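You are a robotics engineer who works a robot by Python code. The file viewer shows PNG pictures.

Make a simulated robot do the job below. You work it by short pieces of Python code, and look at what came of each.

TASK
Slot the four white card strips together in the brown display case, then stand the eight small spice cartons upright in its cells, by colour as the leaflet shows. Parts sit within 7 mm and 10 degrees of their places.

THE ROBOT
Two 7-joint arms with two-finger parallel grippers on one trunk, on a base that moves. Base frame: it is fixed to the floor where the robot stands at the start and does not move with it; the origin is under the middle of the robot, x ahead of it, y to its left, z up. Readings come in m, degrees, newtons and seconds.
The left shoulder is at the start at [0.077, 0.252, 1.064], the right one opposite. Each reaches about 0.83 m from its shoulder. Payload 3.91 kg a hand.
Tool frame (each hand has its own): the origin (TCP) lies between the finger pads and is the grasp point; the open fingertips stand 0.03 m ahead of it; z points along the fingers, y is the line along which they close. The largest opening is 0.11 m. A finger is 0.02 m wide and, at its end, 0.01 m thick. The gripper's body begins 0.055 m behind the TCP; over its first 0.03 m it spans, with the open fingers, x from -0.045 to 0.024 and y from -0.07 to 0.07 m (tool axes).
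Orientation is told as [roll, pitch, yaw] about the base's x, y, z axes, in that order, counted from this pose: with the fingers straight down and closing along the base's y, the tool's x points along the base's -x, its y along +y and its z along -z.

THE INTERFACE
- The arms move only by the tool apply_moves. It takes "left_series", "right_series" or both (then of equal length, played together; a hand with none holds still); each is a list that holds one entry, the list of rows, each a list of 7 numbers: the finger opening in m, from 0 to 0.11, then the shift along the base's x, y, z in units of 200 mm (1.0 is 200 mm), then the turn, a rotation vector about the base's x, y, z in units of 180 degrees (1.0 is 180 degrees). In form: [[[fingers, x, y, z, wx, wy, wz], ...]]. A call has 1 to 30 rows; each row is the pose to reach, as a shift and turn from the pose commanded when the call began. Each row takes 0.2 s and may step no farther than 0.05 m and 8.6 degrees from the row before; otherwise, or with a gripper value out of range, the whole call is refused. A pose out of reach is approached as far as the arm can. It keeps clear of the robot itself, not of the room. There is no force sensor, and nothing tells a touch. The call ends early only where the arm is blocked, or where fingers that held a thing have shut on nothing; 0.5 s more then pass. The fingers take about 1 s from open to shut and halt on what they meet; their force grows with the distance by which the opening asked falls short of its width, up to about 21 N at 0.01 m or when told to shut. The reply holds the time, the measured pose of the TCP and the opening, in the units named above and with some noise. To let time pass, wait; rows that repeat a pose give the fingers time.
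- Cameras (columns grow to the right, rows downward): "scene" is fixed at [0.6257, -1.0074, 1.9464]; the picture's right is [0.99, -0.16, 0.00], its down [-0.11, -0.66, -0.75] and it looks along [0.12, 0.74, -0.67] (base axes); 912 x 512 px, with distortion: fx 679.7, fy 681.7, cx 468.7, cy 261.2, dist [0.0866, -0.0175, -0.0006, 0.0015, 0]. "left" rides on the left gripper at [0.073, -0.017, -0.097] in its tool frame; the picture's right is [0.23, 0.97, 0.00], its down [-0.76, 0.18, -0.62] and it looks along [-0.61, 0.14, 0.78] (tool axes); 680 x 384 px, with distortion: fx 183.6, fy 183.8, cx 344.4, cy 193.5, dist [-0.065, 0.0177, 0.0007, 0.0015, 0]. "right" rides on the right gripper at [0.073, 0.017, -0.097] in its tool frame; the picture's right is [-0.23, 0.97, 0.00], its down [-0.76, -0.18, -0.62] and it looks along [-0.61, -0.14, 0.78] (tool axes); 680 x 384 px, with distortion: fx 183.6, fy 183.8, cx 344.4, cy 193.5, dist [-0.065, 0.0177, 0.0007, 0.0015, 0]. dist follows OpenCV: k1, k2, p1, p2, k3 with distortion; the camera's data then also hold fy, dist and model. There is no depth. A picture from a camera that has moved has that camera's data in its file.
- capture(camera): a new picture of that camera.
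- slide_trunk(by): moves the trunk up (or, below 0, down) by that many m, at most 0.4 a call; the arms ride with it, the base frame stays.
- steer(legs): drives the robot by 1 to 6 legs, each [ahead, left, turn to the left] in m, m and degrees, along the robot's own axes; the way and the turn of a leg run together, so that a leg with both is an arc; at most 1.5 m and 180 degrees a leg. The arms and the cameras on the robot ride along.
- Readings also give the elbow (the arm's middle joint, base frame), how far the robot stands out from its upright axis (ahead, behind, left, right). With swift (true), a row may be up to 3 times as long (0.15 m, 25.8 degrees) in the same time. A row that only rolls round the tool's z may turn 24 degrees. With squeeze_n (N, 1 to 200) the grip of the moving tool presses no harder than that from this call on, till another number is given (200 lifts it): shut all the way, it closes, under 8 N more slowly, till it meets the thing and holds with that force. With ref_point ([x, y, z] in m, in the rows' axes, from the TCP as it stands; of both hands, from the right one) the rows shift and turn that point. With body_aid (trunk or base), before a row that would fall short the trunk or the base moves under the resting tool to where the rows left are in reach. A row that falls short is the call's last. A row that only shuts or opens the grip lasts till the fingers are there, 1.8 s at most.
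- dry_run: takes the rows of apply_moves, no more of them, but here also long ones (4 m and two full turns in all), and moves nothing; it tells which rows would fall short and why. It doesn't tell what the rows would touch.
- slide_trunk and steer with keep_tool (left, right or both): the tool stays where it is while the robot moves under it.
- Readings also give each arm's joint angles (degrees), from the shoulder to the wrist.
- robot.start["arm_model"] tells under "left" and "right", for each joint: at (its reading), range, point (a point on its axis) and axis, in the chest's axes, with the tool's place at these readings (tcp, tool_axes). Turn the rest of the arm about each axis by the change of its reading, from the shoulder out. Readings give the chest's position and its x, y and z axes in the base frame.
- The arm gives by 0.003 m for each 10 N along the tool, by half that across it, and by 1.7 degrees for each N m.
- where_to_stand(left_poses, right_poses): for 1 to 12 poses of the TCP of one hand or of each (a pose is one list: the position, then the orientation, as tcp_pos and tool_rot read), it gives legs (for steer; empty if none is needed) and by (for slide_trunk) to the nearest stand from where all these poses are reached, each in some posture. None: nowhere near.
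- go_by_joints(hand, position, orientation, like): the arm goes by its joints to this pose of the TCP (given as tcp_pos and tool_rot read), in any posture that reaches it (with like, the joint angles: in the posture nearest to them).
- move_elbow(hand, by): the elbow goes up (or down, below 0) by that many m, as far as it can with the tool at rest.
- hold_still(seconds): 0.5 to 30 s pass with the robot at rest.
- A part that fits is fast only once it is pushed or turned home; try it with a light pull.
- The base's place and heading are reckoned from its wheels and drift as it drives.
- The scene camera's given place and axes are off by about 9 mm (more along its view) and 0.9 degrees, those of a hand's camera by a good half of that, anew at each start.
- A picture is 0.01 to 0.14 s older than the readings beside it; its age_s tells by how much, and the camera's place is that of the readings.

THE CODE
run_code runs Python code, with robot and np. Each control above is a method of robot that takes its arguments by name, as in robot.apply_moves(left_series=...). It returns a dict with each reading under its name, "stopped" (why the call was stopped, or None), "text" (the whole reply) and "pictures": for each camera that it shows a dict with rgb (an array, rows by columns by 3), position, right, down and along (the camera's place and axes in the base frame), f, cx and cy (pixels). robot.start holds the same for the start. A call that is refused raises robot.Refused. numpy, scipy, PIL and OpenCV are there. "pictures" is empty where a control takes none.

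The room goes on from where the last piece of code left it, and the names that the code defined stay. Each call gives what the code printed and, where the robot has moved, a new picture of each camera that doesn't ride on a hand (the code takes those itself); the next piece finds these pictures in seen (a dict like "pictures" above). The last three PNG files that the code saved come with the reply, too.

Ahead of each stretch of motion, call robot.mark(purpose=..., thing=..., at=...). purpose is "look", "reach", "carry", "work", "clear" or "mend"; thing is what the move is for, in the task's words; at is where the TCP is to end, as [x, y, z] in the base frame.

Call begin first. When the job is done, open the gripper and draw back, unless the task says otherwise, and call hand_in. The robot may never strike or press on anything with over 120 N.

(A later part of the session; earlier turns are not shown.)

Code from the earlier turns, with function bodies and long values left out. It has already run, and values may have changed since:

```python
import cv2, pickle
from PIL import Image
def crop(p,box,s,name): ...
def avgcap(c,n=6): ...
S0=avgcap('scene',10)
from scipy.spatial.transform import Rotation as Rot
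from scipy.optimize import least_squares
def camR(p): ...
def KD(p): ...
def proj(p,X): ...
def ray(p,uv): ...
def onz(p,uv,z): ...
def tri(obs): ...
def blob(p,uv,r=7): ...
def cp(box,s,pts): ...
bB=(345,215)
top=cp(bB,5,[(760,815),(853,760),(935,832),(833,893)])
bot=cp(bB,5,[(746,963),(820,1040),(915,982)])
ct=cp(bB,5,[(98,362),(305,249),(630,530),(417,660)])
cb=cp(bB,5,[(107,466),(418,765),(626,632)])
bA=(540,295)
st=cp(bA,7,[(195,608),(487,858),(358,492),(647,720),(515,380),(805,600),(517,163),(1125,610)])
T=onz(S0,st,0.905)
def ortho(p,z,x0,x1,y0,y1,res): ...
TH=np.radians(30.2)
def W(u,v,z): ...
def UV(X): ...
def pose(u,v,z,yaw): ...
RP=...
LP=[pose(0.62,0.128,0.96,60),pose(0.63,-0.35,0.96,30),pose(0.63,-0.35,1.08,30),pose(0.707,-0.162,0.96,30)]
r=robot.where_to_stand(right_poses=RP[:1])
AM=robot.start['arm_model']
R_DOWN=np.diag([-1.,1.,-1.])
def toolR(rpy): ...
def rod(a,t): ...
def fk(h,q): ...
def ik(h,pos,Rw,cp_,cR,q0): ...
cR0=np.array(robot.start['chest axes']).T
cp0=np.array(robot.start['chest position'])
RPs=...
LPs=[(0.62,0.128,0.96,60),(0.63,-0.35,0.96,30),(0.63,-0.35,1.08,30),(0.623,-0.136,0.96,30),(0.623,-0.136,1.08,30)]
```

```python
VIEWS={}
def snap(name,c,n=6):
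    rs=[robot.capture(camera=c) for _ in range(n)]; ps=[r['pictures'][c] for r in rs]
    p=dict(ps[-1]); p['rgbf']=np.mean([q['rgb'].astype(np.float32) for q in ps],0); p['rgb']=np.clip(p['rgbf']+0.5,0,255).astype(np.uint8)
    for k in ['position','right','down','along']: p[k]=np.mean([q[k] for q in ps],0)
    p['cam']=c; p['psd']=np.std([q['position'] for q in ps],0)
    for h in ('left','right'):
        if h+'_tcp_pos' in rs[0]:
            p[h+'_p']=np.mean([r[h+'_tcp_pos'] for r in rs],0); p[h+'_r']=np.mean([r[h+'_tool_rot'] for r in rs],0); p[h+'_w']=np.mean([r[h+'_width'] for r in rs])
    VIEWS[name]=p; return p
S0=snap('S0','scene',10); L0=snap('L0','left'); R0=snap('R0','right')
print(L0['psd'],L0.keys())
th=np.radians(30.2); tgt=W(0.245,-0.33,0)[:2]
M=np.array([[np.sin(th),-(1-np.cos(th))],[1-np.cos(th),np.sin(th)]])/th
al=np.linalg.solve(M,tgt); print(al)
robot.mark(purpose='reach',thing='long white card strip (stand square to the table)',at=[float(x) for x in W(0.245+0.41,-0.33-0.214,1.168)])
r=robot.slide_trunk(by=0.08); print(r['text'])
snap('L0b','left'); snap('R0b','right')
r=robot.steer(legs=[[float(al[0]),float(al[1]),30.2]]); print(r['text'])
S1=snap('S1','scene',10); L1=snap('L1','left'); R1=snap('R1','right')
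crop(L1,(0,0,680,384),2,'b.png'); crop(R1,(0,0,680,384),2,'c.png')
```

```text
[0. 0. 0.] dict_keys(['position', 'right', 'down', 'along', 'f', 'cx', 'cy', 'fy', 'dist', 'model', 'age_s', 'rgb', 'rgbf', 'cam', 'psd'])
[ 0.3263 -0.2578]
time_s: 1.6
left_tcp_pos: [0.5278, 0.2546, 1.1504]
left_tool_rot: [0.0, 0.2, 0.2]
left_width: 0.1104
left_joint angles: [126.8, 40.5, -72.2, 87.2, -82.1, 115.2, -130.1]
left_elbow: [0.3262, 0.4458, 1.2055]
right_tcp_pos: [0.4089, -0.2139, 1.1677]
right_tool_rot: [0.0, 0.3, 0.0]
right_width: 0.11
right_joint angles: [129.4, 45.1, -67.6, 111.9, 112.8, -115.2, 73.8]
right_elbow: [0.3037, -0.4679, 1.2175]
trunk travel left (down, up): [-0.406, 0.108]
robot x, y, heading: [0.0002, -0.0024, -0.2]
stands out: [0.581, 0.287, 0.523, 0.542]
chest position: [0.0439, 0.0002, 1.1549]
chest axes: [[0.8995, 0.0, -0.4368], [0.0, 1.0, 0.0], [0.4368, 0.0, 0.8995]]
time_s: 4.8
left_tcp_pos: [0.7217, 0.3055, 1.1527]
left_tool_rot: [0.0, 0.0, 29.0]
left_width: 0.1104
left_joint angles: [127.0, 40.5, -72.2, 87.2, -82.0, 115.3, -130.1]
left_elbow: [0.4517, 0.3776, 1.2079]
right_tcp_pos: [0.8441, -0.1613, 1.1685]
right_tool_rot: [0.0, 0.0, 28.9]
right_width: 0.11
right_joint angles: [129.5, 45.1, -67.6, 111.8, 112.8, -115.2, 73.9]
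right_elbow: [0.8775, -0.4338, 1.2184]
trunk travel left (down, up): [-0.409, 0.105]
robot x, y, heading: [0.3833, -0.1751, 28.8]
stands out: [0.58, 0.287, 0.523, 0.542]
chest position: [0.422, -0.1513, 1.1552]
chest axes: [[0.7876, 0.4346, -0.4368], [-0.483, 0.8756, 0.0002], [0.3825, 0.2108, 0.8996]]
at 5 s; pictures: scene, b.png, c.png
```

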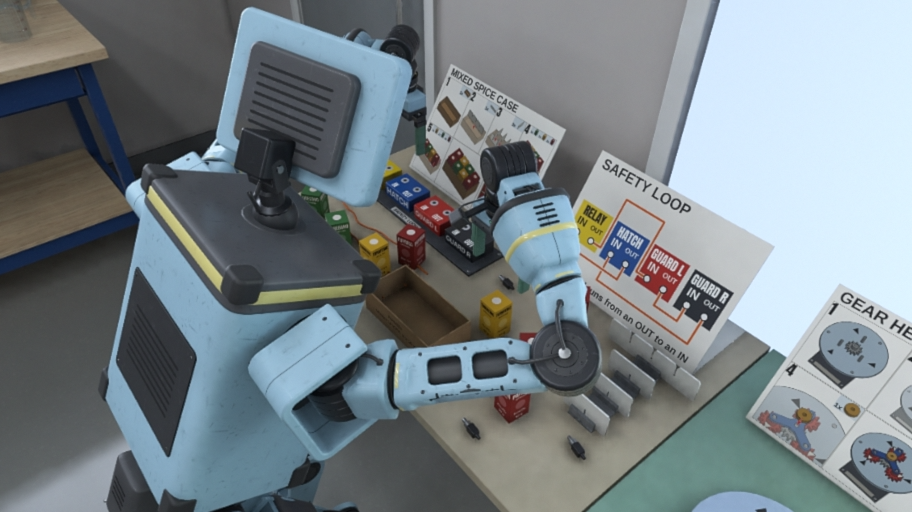

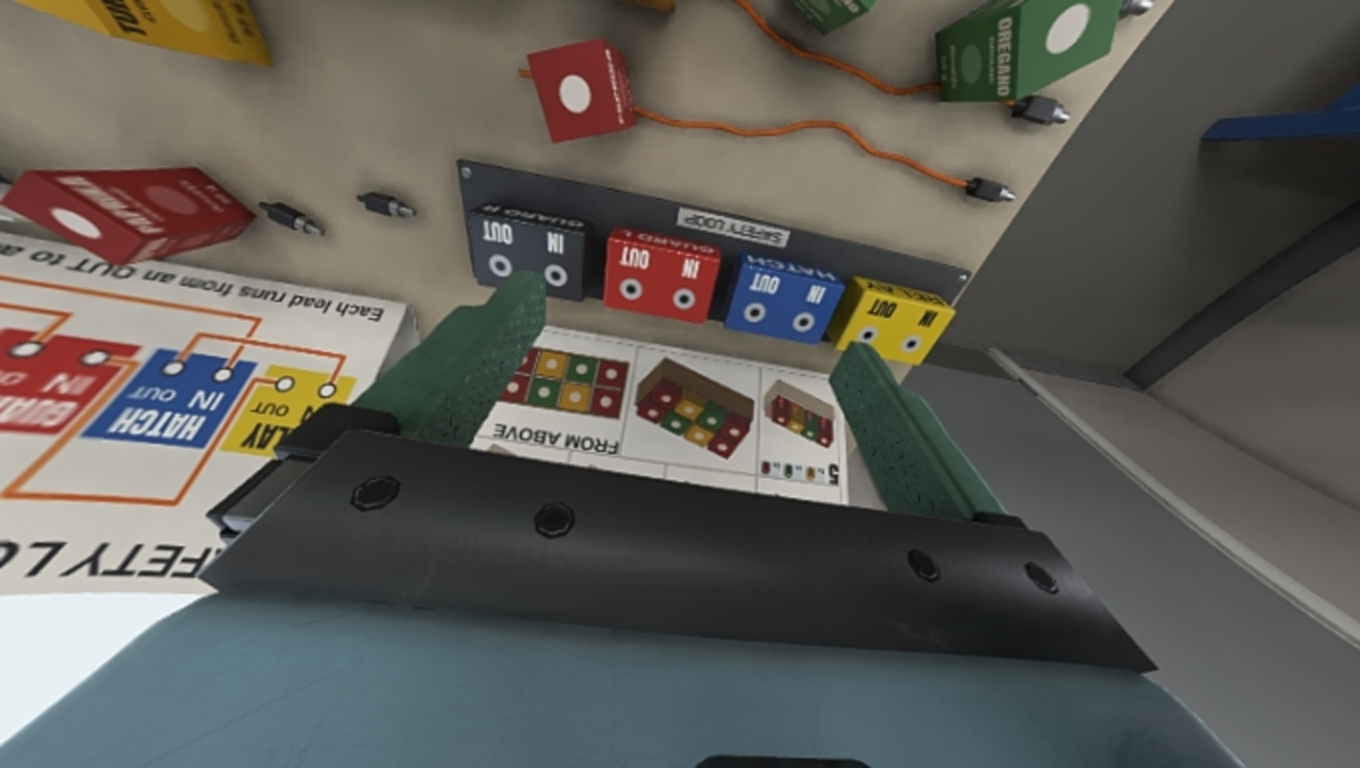

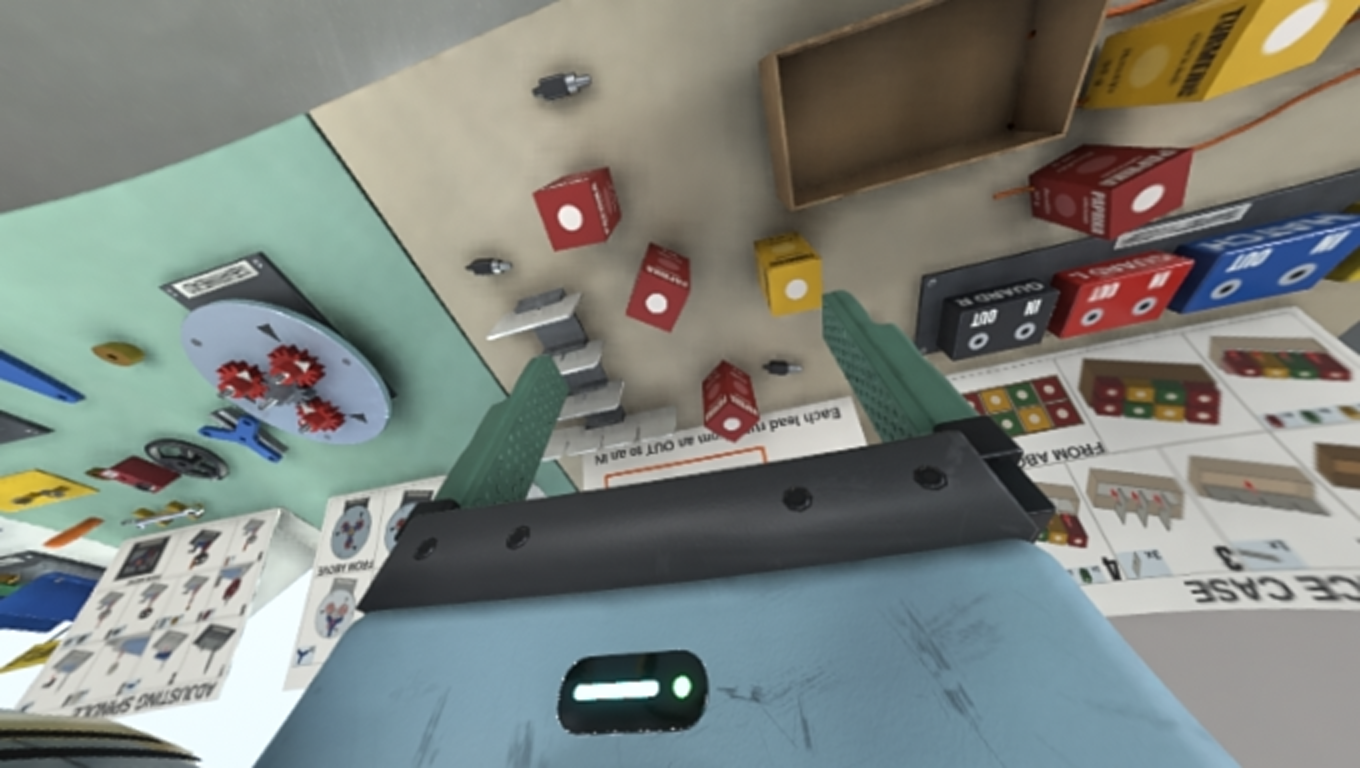

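```python
LAST=r
print(robot.capture(camera='right')['text'])
CMD={h:dict(p=np.array(r[h+'_tcp_pos']),R=toolR(r[h+'_tool_rot']),w=0.11) for h in ('left','right')}
for n_,h in (('L1','left'),('R1','right')): VIEWS[n_]['tcp']=CMD[h]['p'].copy(); VIEWS[n_]['Rt']=CMD[h]['R'].copy()
from scipy.ndimage import gaussian_filter1d
def plan(h,wps,vmax=0.045,wmax=8.0,sm=0.6,start=None):
    """wps: list of dict(p,yaw|R,w,v). piecewise linear in time, then smoothed. returns abs samples"""
    c=start or CMD[h]; pts=[np.r_[c['w'],c['p'],0,0,0]]; T=[0.]; Rp=c['R']
    for wp in wps:
        Rn=wp['R'] if 'R' in wp else (toolR([0,0,wp['yaw']]) if 'yaw' in wp else Rp)
        rv=Rot.from_matrix(Rn@c['R'].T).as_rotvec(degrees=True)
        q=np.r_[wp.get('w',pts[-1][0]),wp.get('p',pts[-1][1:4]),rv]
        dt=max(np.linalg.norm(q[1:4]-pts[-1][1:4])/wp.get('v',vmax),np.linalg.norm(q[4:]-pts[-1][4:])/wmax,wp.get('t',0.01))
        pts.append(q); T.append(T[-1]+dt); Rp=Rn
    pts=np.array(pts); T=np.array(T); pad=1.2*sm
    n=max(1,int(np.ceil(T[-1]+2*pad)))
    tt=np.arange(-5,T[-1]+5,0.02); Y=np.stack([np.interp(tt,T,pts[:,i]) for i in range(7)],1)
    if sm>0: Y=gaussian_filter1d(Y,sm/0.02,axis=0,mode='nearest')
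    ts=np.linspace(-pad,T[-1]+pad,n+1)[1:]
    S=np.stack([np.interp(ts,tt,Y[:,i]) for i in range(7)],1); S[-1]=pts[-1]
    S[:,0]=np.interp(ts,T,pts[:,0])
    return S
def torows(h,S):
    c=CMD[h]; return [[float(np.clip(s[0],0,0.11))]+[float(x) for x in (s[1:4]-c['p'])/0.2]+[float(x) for x in s[4:]/180] for s in S]
LOG=[]
def run(plans,dry=False,**kw):
    global LAST
    n=max(len(S) for S in plans.values()); a={}
    for h,S in plans.items():
        S=np.vstack([S]+[S[-1:]]*(n-len(S))); a[h+'_series']=[torows(h,S)]
    if dry:
        r=robot.dry_run(**a); print(n,'rows:',r['text']); return r
    r=robot.apply_moves(**a,**kw); LAST=r; LOG.append(r['text'])
    for h,S in plans.items():
        c=CMD[h]; s=S[-1]; c['R']=Rot.from_rotvec(s[4:],degrees=True).as_matrix()@c['R']; c['p']=s[1:4].copy(); c['w']=s[0]
        print(h,n,'rows t',r['time_s'],'stopped',r['stopped'],'uvz',UV(r[h+'_tcp_pos']),'err mm',(UV(r[h+'_tcp_pos']-c['p'])*1000).round(1),'rot',r[h+'_tool_rot'],'w',r[h+'_width'],'q',r[h+'_joint angles'])
    if r['stopped']: print(r['text'])
    return r
S=plan('right',[dict(p=W(0.885,-0.726,1.06),yaw=112,w=0.034),dict(p=W(0.89,-0.726,1.02),yaw=120.2)])
print(S); run({'right':S},dry=True)
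```

```text
taken
[[ 0.108   0.855  -0.1621  1.1644  0.      0.      3.178 ]
 [ 0.1008  0.8788 -0.1638  1.1553  0.      0.     10.0896]
 [ 0.0936  0.9059 -0.1658  1.145   0.      0.     17.9677]
 [ 0.0863  0.9332 -0.1678  1.1347  0.      0.     25.8769]
 [ 0.0791  0.9604 -0.1698  1.1244  0.      0.     33.7862]
 [ 0.0719  0.9876 -0.1718  1.1141  0.      0.     41.6954]
 [ 0.0646  1.0148 -0.1738  1.1037  0.      0.     49.6046]
 [ 0.0574  1.042  -0.1758  1.0934  0.      0.     57.5138]
 [ 0.0502  1.0692 -0.1778  1.0831  0.      0.     65.4231]
 [ 0.0429  1.0964 -0.1798  1.0726  0.      0.     73.3323]
 [ 0.0357  1.1204 -0.1812  1.0586  0.      0.     81.2104]
 [ 0.034   1.132  -0.1806  1.0347  0.      0.     88.1219]
 [ 0.034   1.1344 -0.1798  1.02    0.      0.     91.3   ]]
13 rows: every row is in reach
at 5 s; pictures: scene
```

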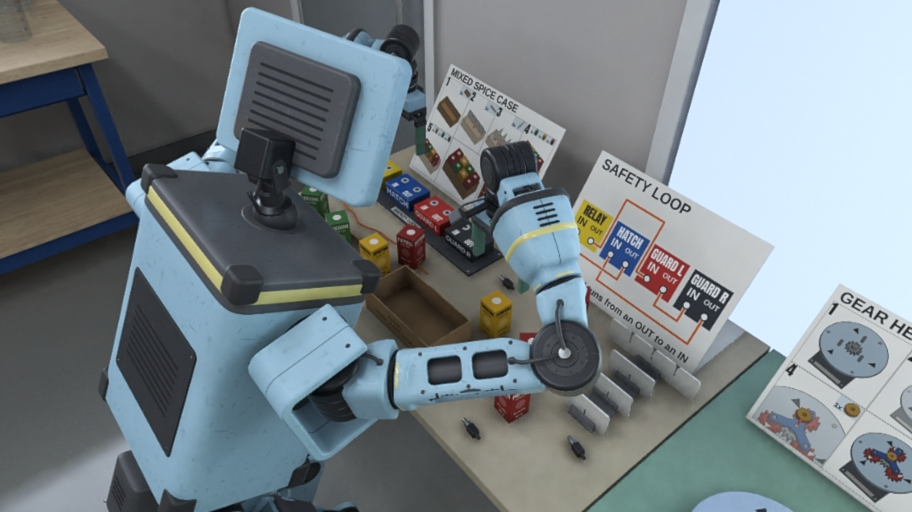

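```python
def hsnap(name,h,n=6):
    p=snap(name,h,n); p['tcp']=np.array(LAST[h+'_tcp_pos']); p['Rt']=toolR(LAST[h+'_tool_rot']); p['w']=LAST[h+'_width']; p['cmdp']=CMD[h]['p'].copy(); p['cmdR']=CMD[h]['R'].copy(); return p
def L3(x): return [float(a) for a in x]
robot.mark(purpose='reach',thing='long white card strip',at=L3(W(0.897,-0.726,0.915)))
r=run({'right':S})
R2=hsnap('R2','right'); S2=snap('S2','scene',10)
crop(R2,(0,0,680,384),2,'c.png'); print(r['text'], r['pictures'].keys())
```

```text
right 13 rows t 7.8 stopped None uvz [ 0.8907 -0.7261  1.022 ] err mm [ 0.7 -0.1  2. ] rot [0.3, 0.0, 120.1] w 0.0357 q [122.0, 34.0, -90.0, 47.6, 91.5, -96.3, -77.6]
time_s: 7.8
left_tcp_pos: [0.7215, 0.3056, 1.1529]
left_tool_rot: [0.0, 0.0, 29.0]
left_width: 0.1104
left_joint angles: [126.9, 40.5, -72.2, 87.2, -82.1, 115.2, -130.1]
left_elbow: [0.4541, 0.375, 1.2087]
right_tcp_pos: [1.135, -0.1795, 1.022]
right_tool_rot: [0.3, 0.0, 120.1]
right_width: 0.0357
right_joint angles: [122.0, 34.0, -90.0, 47.6, 91.5, -96.3, -77.6]
right_elbow: [0.8922, -0.3628, 1.1792]
right joints allow a turn about the tool's z of: [250.0, -90.0]
trunk travel left (down, up): [-0.409, 0.105]
robot x, y, heading: [0.3835, -0.1752, 28.8]
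stands out: [0.712, 0.287, 0.523, 0.473]
chest position: [0.4214, -0.1501, 1.1554]
chest axes: [[0.7882, 0.4349, -0.4354], [-0.4831, 0.8755, -0.0001], [0.3812, 0.2104, 0.9002]] dict_keys([])
at 8 s; pictures: scene, c.png
```

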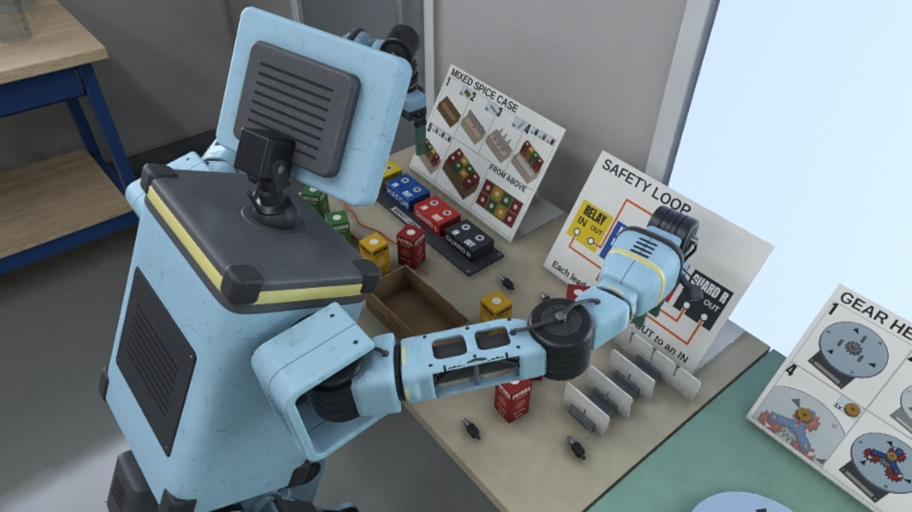

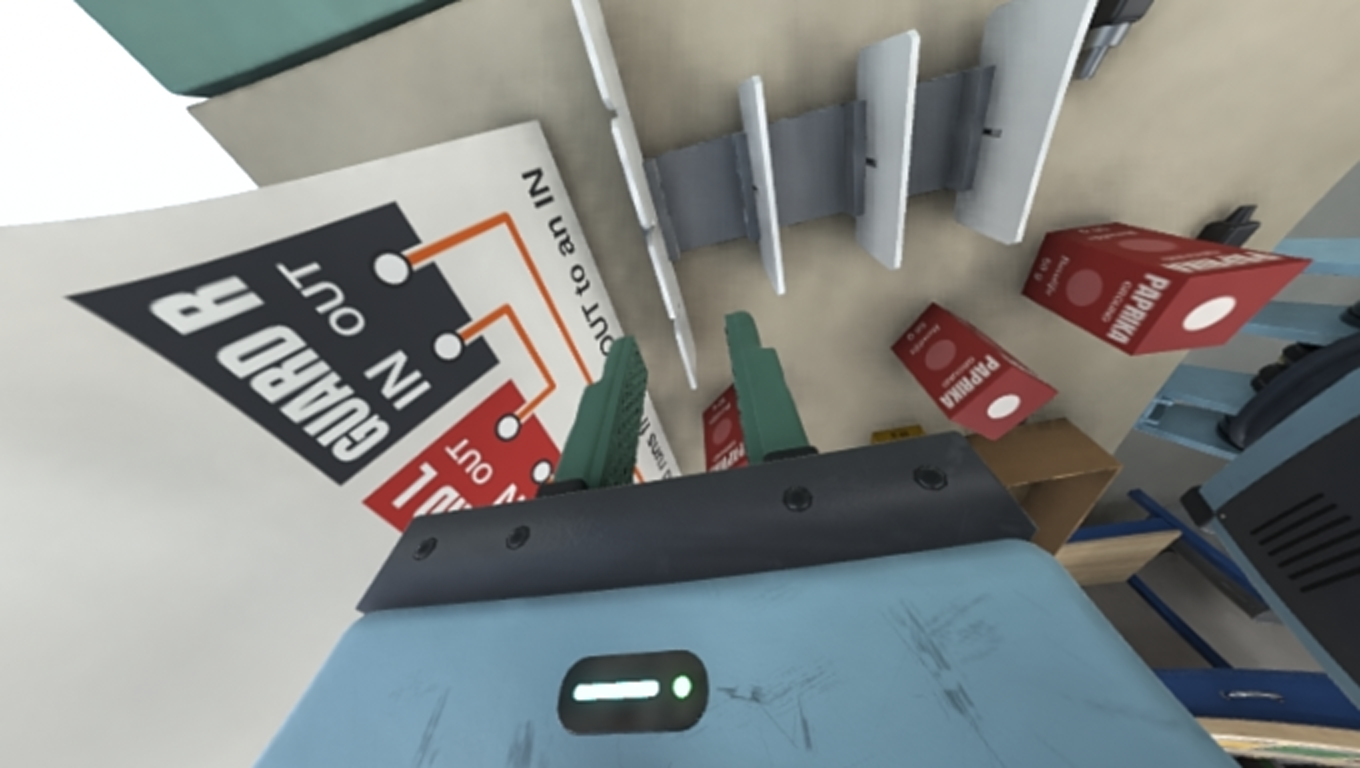

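```python
for n_ in ['R1','R2','L1']:
    p=VIEWS[n_]; print(n_,p['Rt'].T@(p['position']-p['tcp']),(camR(p)@p['Rt']).ravel())
NS=W(-np.cos(np.radians(32)),0,np.sin(np.radians(32))); NZ=np.array([0,0,1.])
FE={}
for k,d in zip(['G1','G2','Y1','R1','R2','R3','Y2','R4'],[(313,189),(336,217),(373,241),(410,232),(514,380),(532.5,341.5),(496,300.5),(578,293)]):
    FE[k]=dict(X=onz(S0,d,0.95)[0],n=NZ,r=0.009)
def onplane(p,uv,X0,n):
    d=ray(p,uv); t=((X0-p['position'])@n)/(d@n); return p['position']+d*t[:,None]
for i,d in enumerate([(576.5,233.5),(591,242),(610,256),(626,265),(646.5,279.5),(664,289.5),(685,305),(703.5,316)]):
    FE['s%d'%i]=dict(X=onplane(S0,d,W(0.947,0,0.85),NS)[0],n=NS,r=0.007)
for i,d in enumerate([(377.6,159),(388.5,167.6),(404.5,180),(416.5,189),(433.6,202),(446.8,212),(465.2,227),(479.2,237.5)]):
    FE['k%d'%i]=dict(X=onz(S0,d,0.885)[0],n=NZ,r=0.009)
def measure_dot(p,f,uv=None,ret=False):
    n=f['n']; e1=W(0,1,0); e2=np.cross(n,e1)
    C=f['X'] if uv is None else onplane(p,uv,f['X'],n)[0]
    for it in range(3):
        g=np.linspace(-1.7,1.7,69)*f['r']; A,B=np.meshgrid(g,g)
        q=proj(p,C+A.reshape(-1,1)*e1+B.reshape(-1,1)*e2).astype(np.float32)
        pat=cv2.remap(p['rgbf'],q[:,0].reshape(A.shape),q[:,1].reshape(A.shape),cv2.INTER_CUBIC,borderMode=cv2.BORDER_REPLICATE)
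        w=pat.min(2); rr=np.hypot(A,B)/f['r']; hi=np.percentile(w[rr<1],80); lo=np.percentile(w[(rr>1.1)&(rr<1.7)],35)
        m=(w>(hi+lo)/2).astype(np.uint8); nn,lab=cv2.connectedComponents(m)
        if nn<2: return None
        l=1+np.argmax([((lab==j)&(rr<1)).sum() for j in range(1,nn)])
        cs,_=cv2.findContours((lab==l).astype(np.uint8),cv2.RETR_EXTERNAL,cv2.CHAIN_APPROX_NONE)
        mk=np.zeros_like(m); cv2.drawContours(mk,cs,-1,1,-1); mk=mk>0
        a,b=A[mk].mean(),B[mk].mean(); C=C+a*e1+b*e2
    ev=np.sqrt(np.linalg.eigvalsh(np.cov(np.stack([A[mk],B[mk]]))))*2
    ok=ev[0]/ev[1]>0.8 and 0.7<ev.mean()/f['r']<1.35 and hi-lo>40 and mk.sum()*(g[1]-g[0])**2/(np.pi*ev[0]*ev[1])>0.97
    return dict(uv=proj(p,C)[0],ok=ok,ev=ev,pat=pat)
h2=lambda x,y:((x+.5)/2-.5,(y+.5)/2-.5)
INIT={'S0':{k:None for k in FE},
'L0':dict(G1=h2(960,245),G2=h2(733,285),Y1=h2(564,361),R1=h2(589,447),R2=h2(119,472),k0=h2(975,438),k2=h2(850,463),k3=h2(801,472)),
'R0':dict(Y1=h2(1176,394)),
'L1':dict(G1=h2(1068,28),R1=h2(575,93),R4=h2(76,222),k0=h2(911,344),k2=h2(803,321),k3=h2(755,312),k4=h2(683,298),k5=h2(630,289),k6=h2(555,275),k7=h2(500,265),s0=h2(329,390),s1=h2(285,383),s2=h2(222,375),s3=h2(173,368),s4=h2(94,358),s5=h2(26,349)),
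'R1':dict(Y1=h2(1295,27),R1=h2(1148,198),R2=h2(569,217),R3=h2(656,302),Y2=h2(796,289),R4=h2(732,424),k2=h2(1297,274),k3=h2(1225,289),k4=h2(1143,306),k5=h2(1091,317),k6=h2(1025,331),k7=h2(979,341)),
'R2':dict(R2=h2(1210,313),R3=h2(1003,406),s7=h2(393,268),s6=h2(449,346),s5=h2(508,427),s4=h2(542,470))}
OBS={}; pats=[]
for vn,d in INIT.items():
    for k,uv in d.items():
        m=measure_dot(VIEWS[vn],FE[k],uv)
        if m is None: continue
        if m['ok']: OBS[(vn,k)]=m['uv']
        pt=np.clip(m['pat'],0,255).astype(np.uint8).copy(); cv2.putText(pt,vn+k,(0,9),0,0.33,(0,255,255) if m['ok'] else (255,0,255)); pats.append(pt)
def sheet(pats,name,nc=14,s=1.4):
    pats=pats+[pats[0]*0]*(-len(pats)%nc); im=np.vstack([np.hstack(pats[i:i+nc]) for i in range(0,len(pats),nc)]); Image.fromarray(cv2.resize(im,None,fx=s,fy=s)).save(name)
sheet(pats,'a.png')
PRE={'L0','R0','L0b','R0b'}
CAL=dict(scene=np.zeros(6),left=np.zeros(6),right=np.zeros(6),pre=np.zeros(3)); VC={}
def corr(vn,cal=None,vc=None):
    cal=cal or CAL; vc=VC if vc is None else vc
    p=dict(VIEWS[vn]); R=camR(p); c=cal[p['cam']]; pos=p['position']+R.T@c[:3]; R=Rot.from_rotvec(c[3:]).as_matrix()@R
    if vn in PRE:
        Rz=rod([0,0,1],cal['pre'][2]); pos=Rz@pos+np.r_[cal['pre'][:2],0]; R=R@Rz.T
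    if vn in vc:
        d=vc[vn]; pos=pos+d[:3]; R=R@Rot.from_rotvec(d[3:]).as_matrix().T
    p['position']=pos; p['right'],p['down'],p['along']=R; return p
def BA(verbose=True):
    global VC
    vs=sorted({v for v,k in OBS}); hv=[v for v in vs if VIEWS[v]['cam']!='scene']; fs=sorted({k for v,k in OBS if sum(k2==k for _,k2 in OBS)>=2})
    byv={v:[k for k in fs if (v,k) in OBS] for v in vs}
    x0=np.r_[CAL['scene'],CAL['left'],CAL['right'],CAL['pre'],np.concatenate([VC.get(v,np.zeros(6)) for v in hv]),np.concatenate([FE[k]['X'] for k in fs])]
    def un(x):
        cal=dict(scene=x[:6],left=x[6:12],right=x[12:18],pre=x[18:21]); vc={v:x[21+6*i:27+6*i] for i,v in enumerate(hv)}; o=21+6*len(hv)
        return cal,vc,{k:x[o+3*i:o+3*i+3] for i,k in enumerate(fs)}
    def f(x):
        cal,vc,X=un(x); res=[]
        for v in vs:
            if byv[v]: res.append(((proj(corr(v,cal,vc),[X[k] for k in byv[v]])-[OBS[v,k] for k in byv[v]])/0.2).ravel())
        d=np.radians(1)
        res+=[cal['scene']/[.007,.007,.012,.7*d,.7*d,.7*d],cal['left']/([.003]*3+[.35*d]*3),cal['right']/([.003]*3+[.35*d]*3),cal['pre']/[.01,.01,d]]
        res[-4]=res[-4]/2
        for v in hv: res.append(vc[v]/([.0004]*3+[.07*d]*3))
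        for grp in ([k for k in fs if k[0] in 'GYR' and len(k)==2],[k for k in fs if k[0]=='k']):
            z=np.array([X[k][2] for k in grp]); res.append((z-z.mean())/0.0002)
        return np.concatenate(res)
    s=least_squares(f,x0,x_scale=0.001,loss='soft_l1',f_scale=2)
    cal,vc,X=un(s.x); CAL.update(cal); VC.update(vc)
    for k in fs: FE[k]['X']=X[k]
    sd=np.sqrt(np.diag(np.linalg.inv(s.jac.T@s.jac))); cs,_,Xs=un(sd)
    if verbose:
        for c in cal: print(c,(cal[c]*1000).round(1),'+-',(cs[c]*1000).round(1))
        for v in vs:
            if byv[v]:
                e=proj(corr(v),[X[k] for k in byv[v]])-[OBS[v,k] for k in byv[v]]; print(v,len(e),'rms %.2f max %.2f'%(np.sqrt((e**2).mean()),abs(e).max()),byv[v][np.argmax(abs(e).max(1))],(vc[v]*1000).round(1) if v in vc else '')
        for k in fs:
            if k[0] in 'GYR' or k in('s0','s7','k0','k7'): print(k,UV(X[k]),(Xs[k]*1000).round(1))
BA()
```

```text
R1 [ 0.0716  0.0163 -0.0959] [-0.2292  0.9734 -0.0004 -0.761  -0.1794 -0.6235 -0.607  -0.1426  0.7818]
R2 [ 0.073   0.0154 -0.0963] [-0.2263  0.9741 -0.0003 -0.7624 -0.1773 -0.6223 -0.6062 -0.1406  0.7827]
L1 [ 0.0717 -0.018  -0.0965] [ 0.2269  0.9739 -0.0013 -0.762   0.1767 -0.623  -0.6065  0.1423  0.7822]
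scene [  5.5   2.9  -4.7   2.4 -16.1  20. ] +- [4.7 3.3 5.9 1.7 3.2 2.7]
left [-4.8 -1.   6.9  0.2  4.8  8.4] +- [1.8 2.1 2.7 2.3 2.7 3.2]
right [  0.9   1.4  -6.4 -10.   -3.7  -4.1] +- [1.2 2.  2.5 2.8 2.7 3.2]
pre [12.1 -4.7 -8.8] +- [1.9 2.1 2. ]
L0 8 rms 0.04 max 0.09 R1 [-0.   0.  -0.3  0.1  0.5  0. ]
L1 16 rms 0.03 max 0.08 R1 [ 0.1 -0.   0.2 -0.1 -0.7  0.1]
R0 1 rms 0.02 max 0.02 Y1 [ 0.  -0.   0.   0.1 -0.2 -0.2]
R1 11 rms 0.05 max 0.16 R2 [-0.1 -0.   0.1 -0.3  0.3  1. ]
R2 6 rms 0.04 max 0.07 R2 [-0.   0.  -0.  -0.1  0.2 -0.8]
S0 22 rms 0.04 max 0.12 s6 
G1 [0.6281 0.0842 0.9539] [2.7 2.7 3. ]
G2 [ 0.6147 -0.0458  0.9539] [2.2 2.2 3. ]
R1 [ 0.7192 -0.1946  0.9539] [1.5 1.5 3. ]
R2 [ 0.6191 -0.6553  0.9539] [1.2 1.2 3. ]
R3 [ 0.71   -0.6095  0.9539] [0.9 0.8 3. ]
R4 [ 0.8796 -0.5698  0.9539] [0.7 0.7 3. ]
Y1 [ 0.6339 -0.1709  0.9539] [1.7 1.7 3. ]
Y2 [ 0.7285 -0.4821  0.9539] [0.8 0.8 3. ]
k0 [0.8586 0.1513 0.9124] [2.7 2.9 3.1]
k7 [ 0.8642 -0.2701  0.9125] [1.2 1.2 3.1]
s0 [ 1.0084 -0.4395  0.9685] [1.  1.1 3.1]
s7 [ 1.0139 -0.7793  0.9672] [2.  1.9 3.7]
at 8 s; pictures: a.png
```

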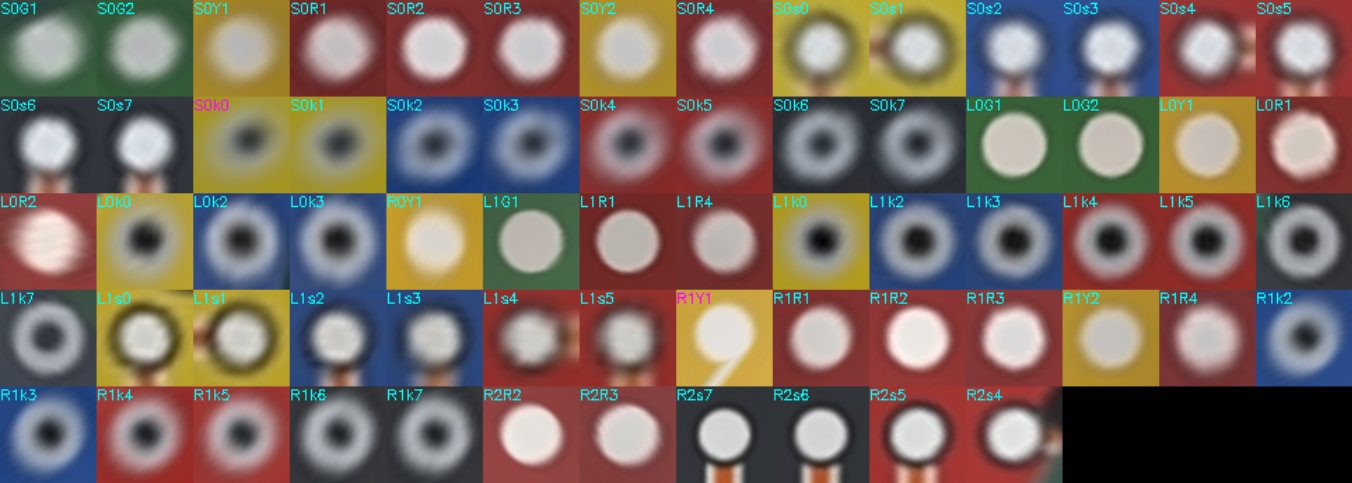

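```python
def auto(vn,tol=3,show=None,keys=None):
    p=corr(vn); pats=[]; H,Wd=p['rgb'].shape[:2]; got=[]
    for k,f in FE.items():
        if f.get('gone') or (keys and k not in keys): continue
        d=f['X']-p['position']; dc=camR(p)@d
        if dc[2]<0.02 or np.hypot(*dc[:2])/dc[2]>2.3: continue
        if -(d@f['n'])/np.linalg.norm(d)<0.25: continue
        uv=proj(p,f['X'])[0]
        if not(5<uv[0]<Wd-5 and 5<uv[1]<H-5): continue
        m=measure_dot(p,f)
        if m is None: continue
        ok=m['ok'] and np.linalg.norm(m['uv']-uv)<tol
        if ok: OBS[(vn,k)]=m['uv']; got.append((k,(m['uv']-uv).round(1).tolist()))
        pt=np.clip(m['pat'],0,255).astype(np.uint8).copy(); cv2.putText(pt,vn+k,(0,9),0,0.33,(0,255,255) if ok else (255,0,255)); pats.append(pt)
    print(vn,got); return pats
pats=[]
for v in ['L0b','R0b','R0','L0','R1','L1']: pats+=auto(v)
BA()
def draw(p,box,s,segs=(),pts=(),name=None,gain=1):
    x0,y0,x1,y1=box; im=cv2.resize(np.ascontiguousarray(np.clip(p['rgbf'][y0:y1,x0:x1]*gain,0,255).astype(np.uint8)),None,fx=s,fy=s,interpolation=cv2.INTER_CUBIC)
    tf=lambda X:((proj(p,X)-[x0,y0]+.5)*s-.5)
    for a,b in segs:
        q=tf(np.linspace(a,b,15)); cv2.polylines(im,[np.round(np.clip(q,-1e5,1e5)*16).astype(np.int32)],False,(255,0,255),1,cv2.LINE_AA,4)
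    for X in pts:
        q=tf(X)[0]; cv2.circle(im,tuple(np.round(q*16).astype(int)),40,(0,255,255),-1,cv2.LINE_AA,4)
    if name: Image.fromarray(im).save(name)
    return im
def fingersegs(p0,R,w):
    sg=[]
    for s in(-1,1):
        c=[p0+R@np.array([x,s*(w/2+t),0.03]) for x,t in[(.01,0),(-.01,0),(-.01,.01),(.01,.01)]]
        sg+=[(c[i],c[(i+1)%4]) for i in range(4)]+[(c[i],c[i]-R[:,2]*0.06) for i in (0,1,3)]
    return sg
ims=[]
for v,w in (('R1',0.11),('R2',0.0357),('L1',0.1104)):
    p=corr(v); ims.append(draw(p,(205,125,495,265),5,fingersegs(p['tcp'],p['Rt'],w)))
for i,n_ in enumerate('abc'): Image.fromarray(ims[i]).save(n_+'.png')
```

```text
L0b [('G1', [-0.3, -0.5]), ('G2', [-0.7, -0.2]), ('Y1', [-0.9, -0.0]), ('R1', [-0.7, 0.1]), ('R2', [-0.7, 0.3]), ('k0', [0.2, -0.1]), ('k2', [-0.1, -0.0]), ('k3', [-0.2, 0.0]), ('k4', [-0.2, 0.0]), ('k5', [-0.4, 0.0]), ('k6', [-0.4, 0.1]), ('k7', [-0.5, 0.0])]
R0b [('G2', [-1.7, 0.9]), ('Y1', [-0.9, 0.9]), ('R1', [-0.7, 0.8]), ('k2', [-1.0, 0.6]), ('k3', [-0.5, 0.4]), ('k4', [-0.4, 0.5]), ('k5', [-0.5, 0.5]), ('k6', [-0.5, 0.6])]
R0 [('Y1', [0.0, -0.0]), ('R1', [0.3, 0.1]), ('k4', [0.7, -0.2]), ('k5', [0.7, -0.1]), ('k6', [0.5, 0.1]), ('k7', [0.7, 0.1])]
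L0 [('G1', [0.0, 0.1]), ('G2', [0.0, 0.0]), ('Y1', [-0.0, -0.0]), ('R1', [-0.1, 0.1]), ('R2', [-0.0, 0.0]), ('k0', [0.1, -0.0]), ('k2', [0.0, -0.0]), ('k3', [0.0, -0.0])]
R1 [('R1', [-0.0, -0.0]), ('R2', [0.2, 0.0]), ('R3', [-0.1, -0.1]), ('Y2', [0.0, 0.0]), ('R4', [-0.1, 0.1]), ('k2', [-0.0, -0.0]), ('k3', [0.0, 0.0]), ('k4', [0.0, 0.1]), ('k5', [-0.0, 0.0]), ('k6', [-0.0, -0.0]), ('k7', [-0.0, 0.0])]
L1 [('G1', [-0.0, 0.0]), ('R1', [0.1, 0.0]), ('R4', [0.0, 0.0]), ('s0', [0.0, 0.0]), ('s1', [0.0, 0.0]), ('s2', [0.0, 0.0]), ('s3', [0.0, 0.0]), ('s4', [-0.0, -0.1]), ('s5', [-0.0, -0.0]), ('k0', [-0.1, -0.0]), ('k1', [0.8, 0.8]), ('k2', [-0.0, -0.0]), ('k3', [-0.0, 0.0]), ('k4', [0.0, 0.0]), ('k5', [-0.0, 0.0]), ('k6', [0.0, 0.0]), ('k7', [0.0, -0.0])]
scene [  8.    6.1  -4.3   0.3 -14.4  19.8] +- [4.6 3.2 5.6 1.6 3.2 2.7]
left [-4.5 -0.6  7.6 -0.4  4.5  8.5] +- [1.7 2.1 2.7 1.8 2.6 3.2]
right [  0.8   1.4  -6.1 -11.4  -3.9  -4.3] +- [1.2 2.  2.5 1.7 2.6 3.1]
pre [ 10.9  -2.7 -10.7] +- [1.7 1.9 1.4]
L0 8 rms 0.06 max 0.13 Y1 [-0.1 -0.6 -0.1 -0.1  0.3  1. ]
L0b 12 rms 0.07 max 0.21 k0 [ 0.2  0.4 -0.4  0.2 -0.1 -0. ]
L1 17 rms 0.15 max 0.76 k1 [-0.   0.   0.4 -0.2 -0.3 -0.8]
R0 6 rms 0.08 max 0.20 k7 [ 0.1 -0.2  0.1  0.  -0.2 -1.7]
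R0b 8 rms 0.08 max 0.14 k3 [-0.2  0.3 -0.   0.3  0.6  0.8]
R1 11 rms 0.07 max 0.21 R2 [ 0.  -0.1  0.2  0.1 -0.1  1.1]
R2 6 rms 0.02 max 0.04 s6 [-0.   0.  -0.1 -0.  -0.1 -0.4]
S0 23 rms 1.95 max 10.47 k1 
G1 [0.6285 0.0852 0.9535] [2.5 2.5 3. ]
G2 [ 0.615  -0.0451  0.9535] [2.1 2.1 3. ]
R1 [ 0.7195 -0.1942  0.9535] [1.4 1.5 3. ]
R2 [ 0.6192 -0.6554  0.9535] [1.2 1.1 3. ]
R3 [ 0.7102 -0.6096  0.9535] [0.8 0.8 3. ]
R4 [ 0.8798 -0.5697  0.9534] [0.7 0.7 3. ]
Y1 [ 0.6342 -0.1706  0.9534] [1.6 1.7 3. ]
Y2 [ 0.7287 -0.4821  0.9534] [0.8 0.8 3. ]
k0 [0.8592 0.1522 0.9121] [2.7 2.7 3.1]
k7 [ 0.8644 -0.2697  0.9122] [1.1 1.1 3.1]
s0 [ 1.0086 -0.4392  0.9681] [1. 1. 3.]
s7 [ 1.0141 -0.7792  0.9667] [1.9 1.8 3.6]
at 8 s; pictures: a.png, b.png, c.png
```

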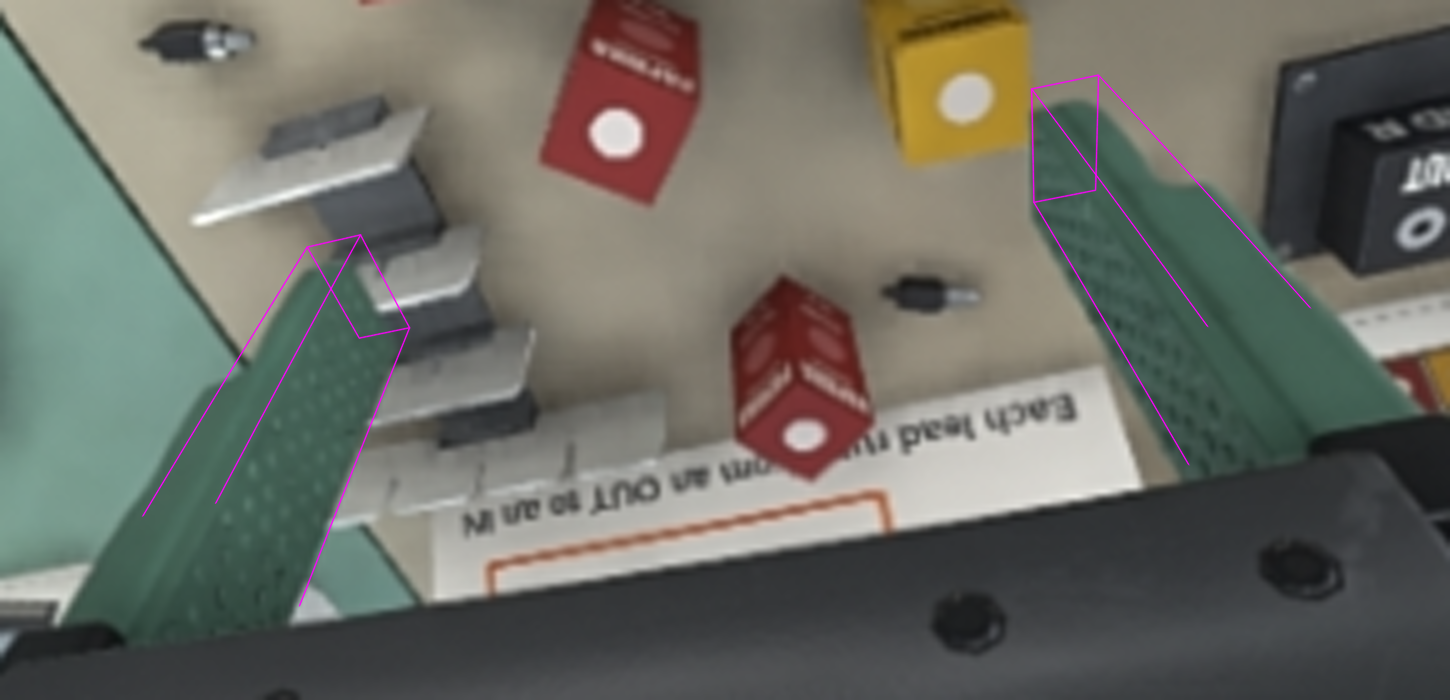

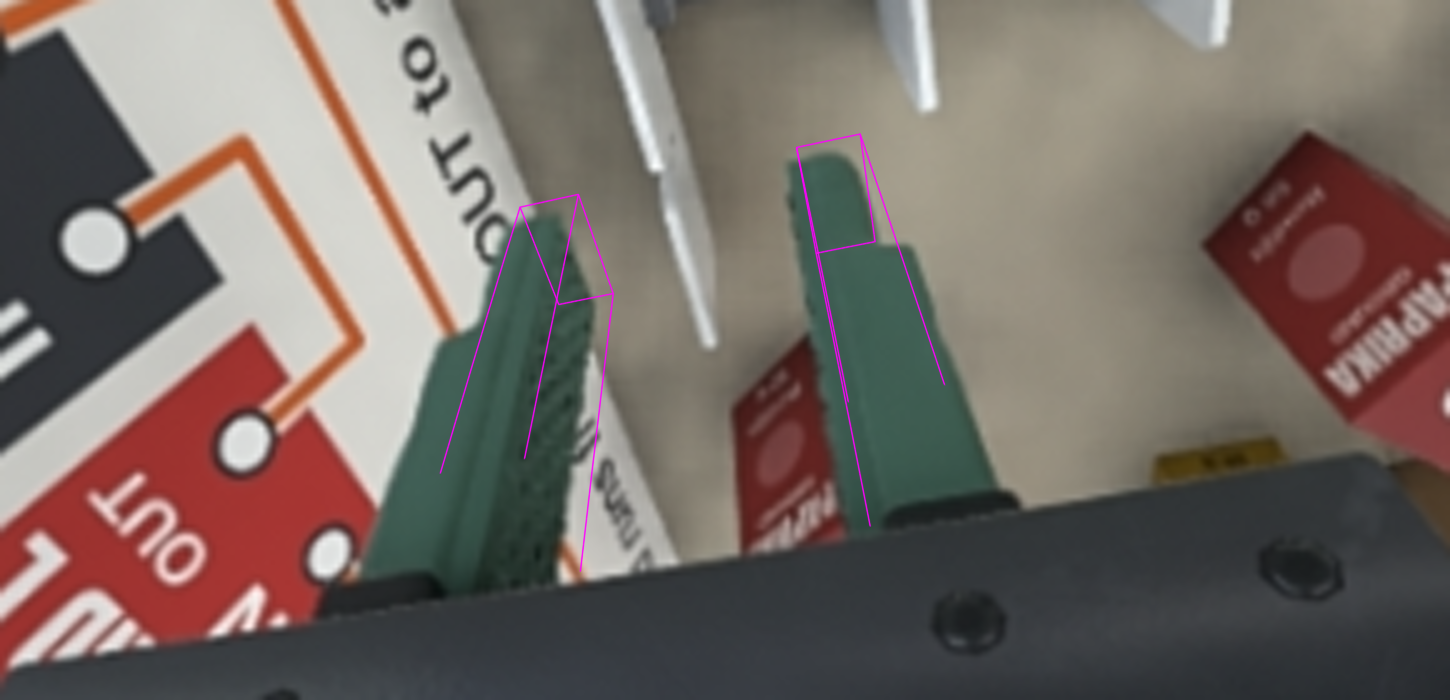

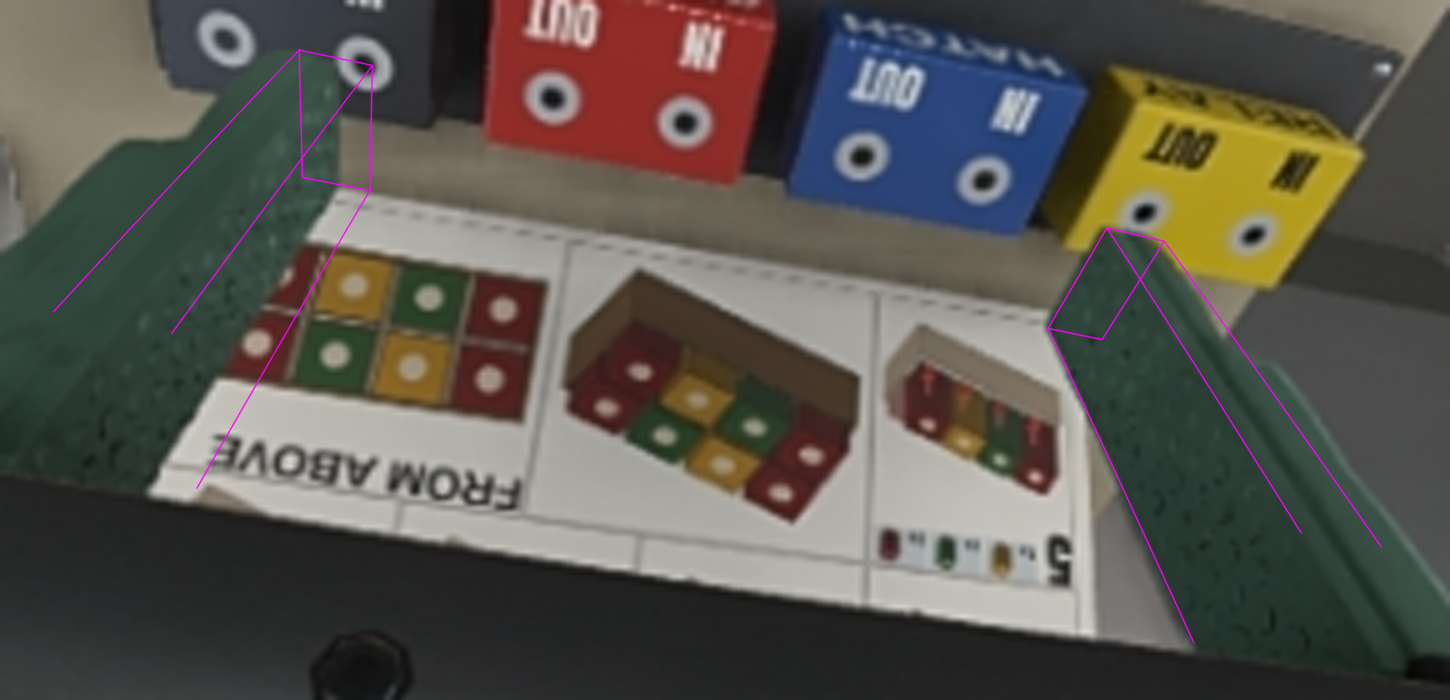

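```python
OBS.pop(('S0','k1'),None); OBS.pop(('L1','k1'),None); FE['k1']['gone']=True
def zoom(p,c,half=22,s=11,gain=1.4,grid=True):
    x0,y0=int(c[0])-half,int(c[1])-half; im=draw(p,(x0,y0,x0+2*half,y0+2*half),s,gain=gain)
    for x in range(x0,x0+2*half):
        if x%5==0:
            X=int((x-x0+.5)*s); cv2.putText(im,str(x),(X-12,11),0,0.38,(255,255,0))
            for y in range(y0,y0+2*half):
                if y%5==0: cv2.circle(im,(X,int((y-y0+.5)*s)),1,(255,255,0),-1)
    for y in range(y0,y0+2*half):
        if y%5==0: cv2.putText(im,str(y),(0,int((y-y0+.5)*s)+4),0,0.38,(255,255,0))
    return im
V=VIEWS
sheet([zoom(V['R0'],(265,195)),zoom(V['R0'],(430,162)),zoom(V['R2'],(308,184)),zoom(V['R2'],(375,170)),zoom(V['L0b'],(252,153),25,10)[:484,:484],zoom(V['L0'],(438,188),25,10)[:484,:484]],'a.png',3,1)
sheet([zoom(V[v],c,16,11,3) for v,cs in (('R0',[(213,274),(259,268),(398,249),(465,239)]),('L0',[(188,246),(277,260),(462,282),(521,288)])) for c in cs],'b.png',4,1)
```

```text
at 8 s; pictures: a.png, b.png
```

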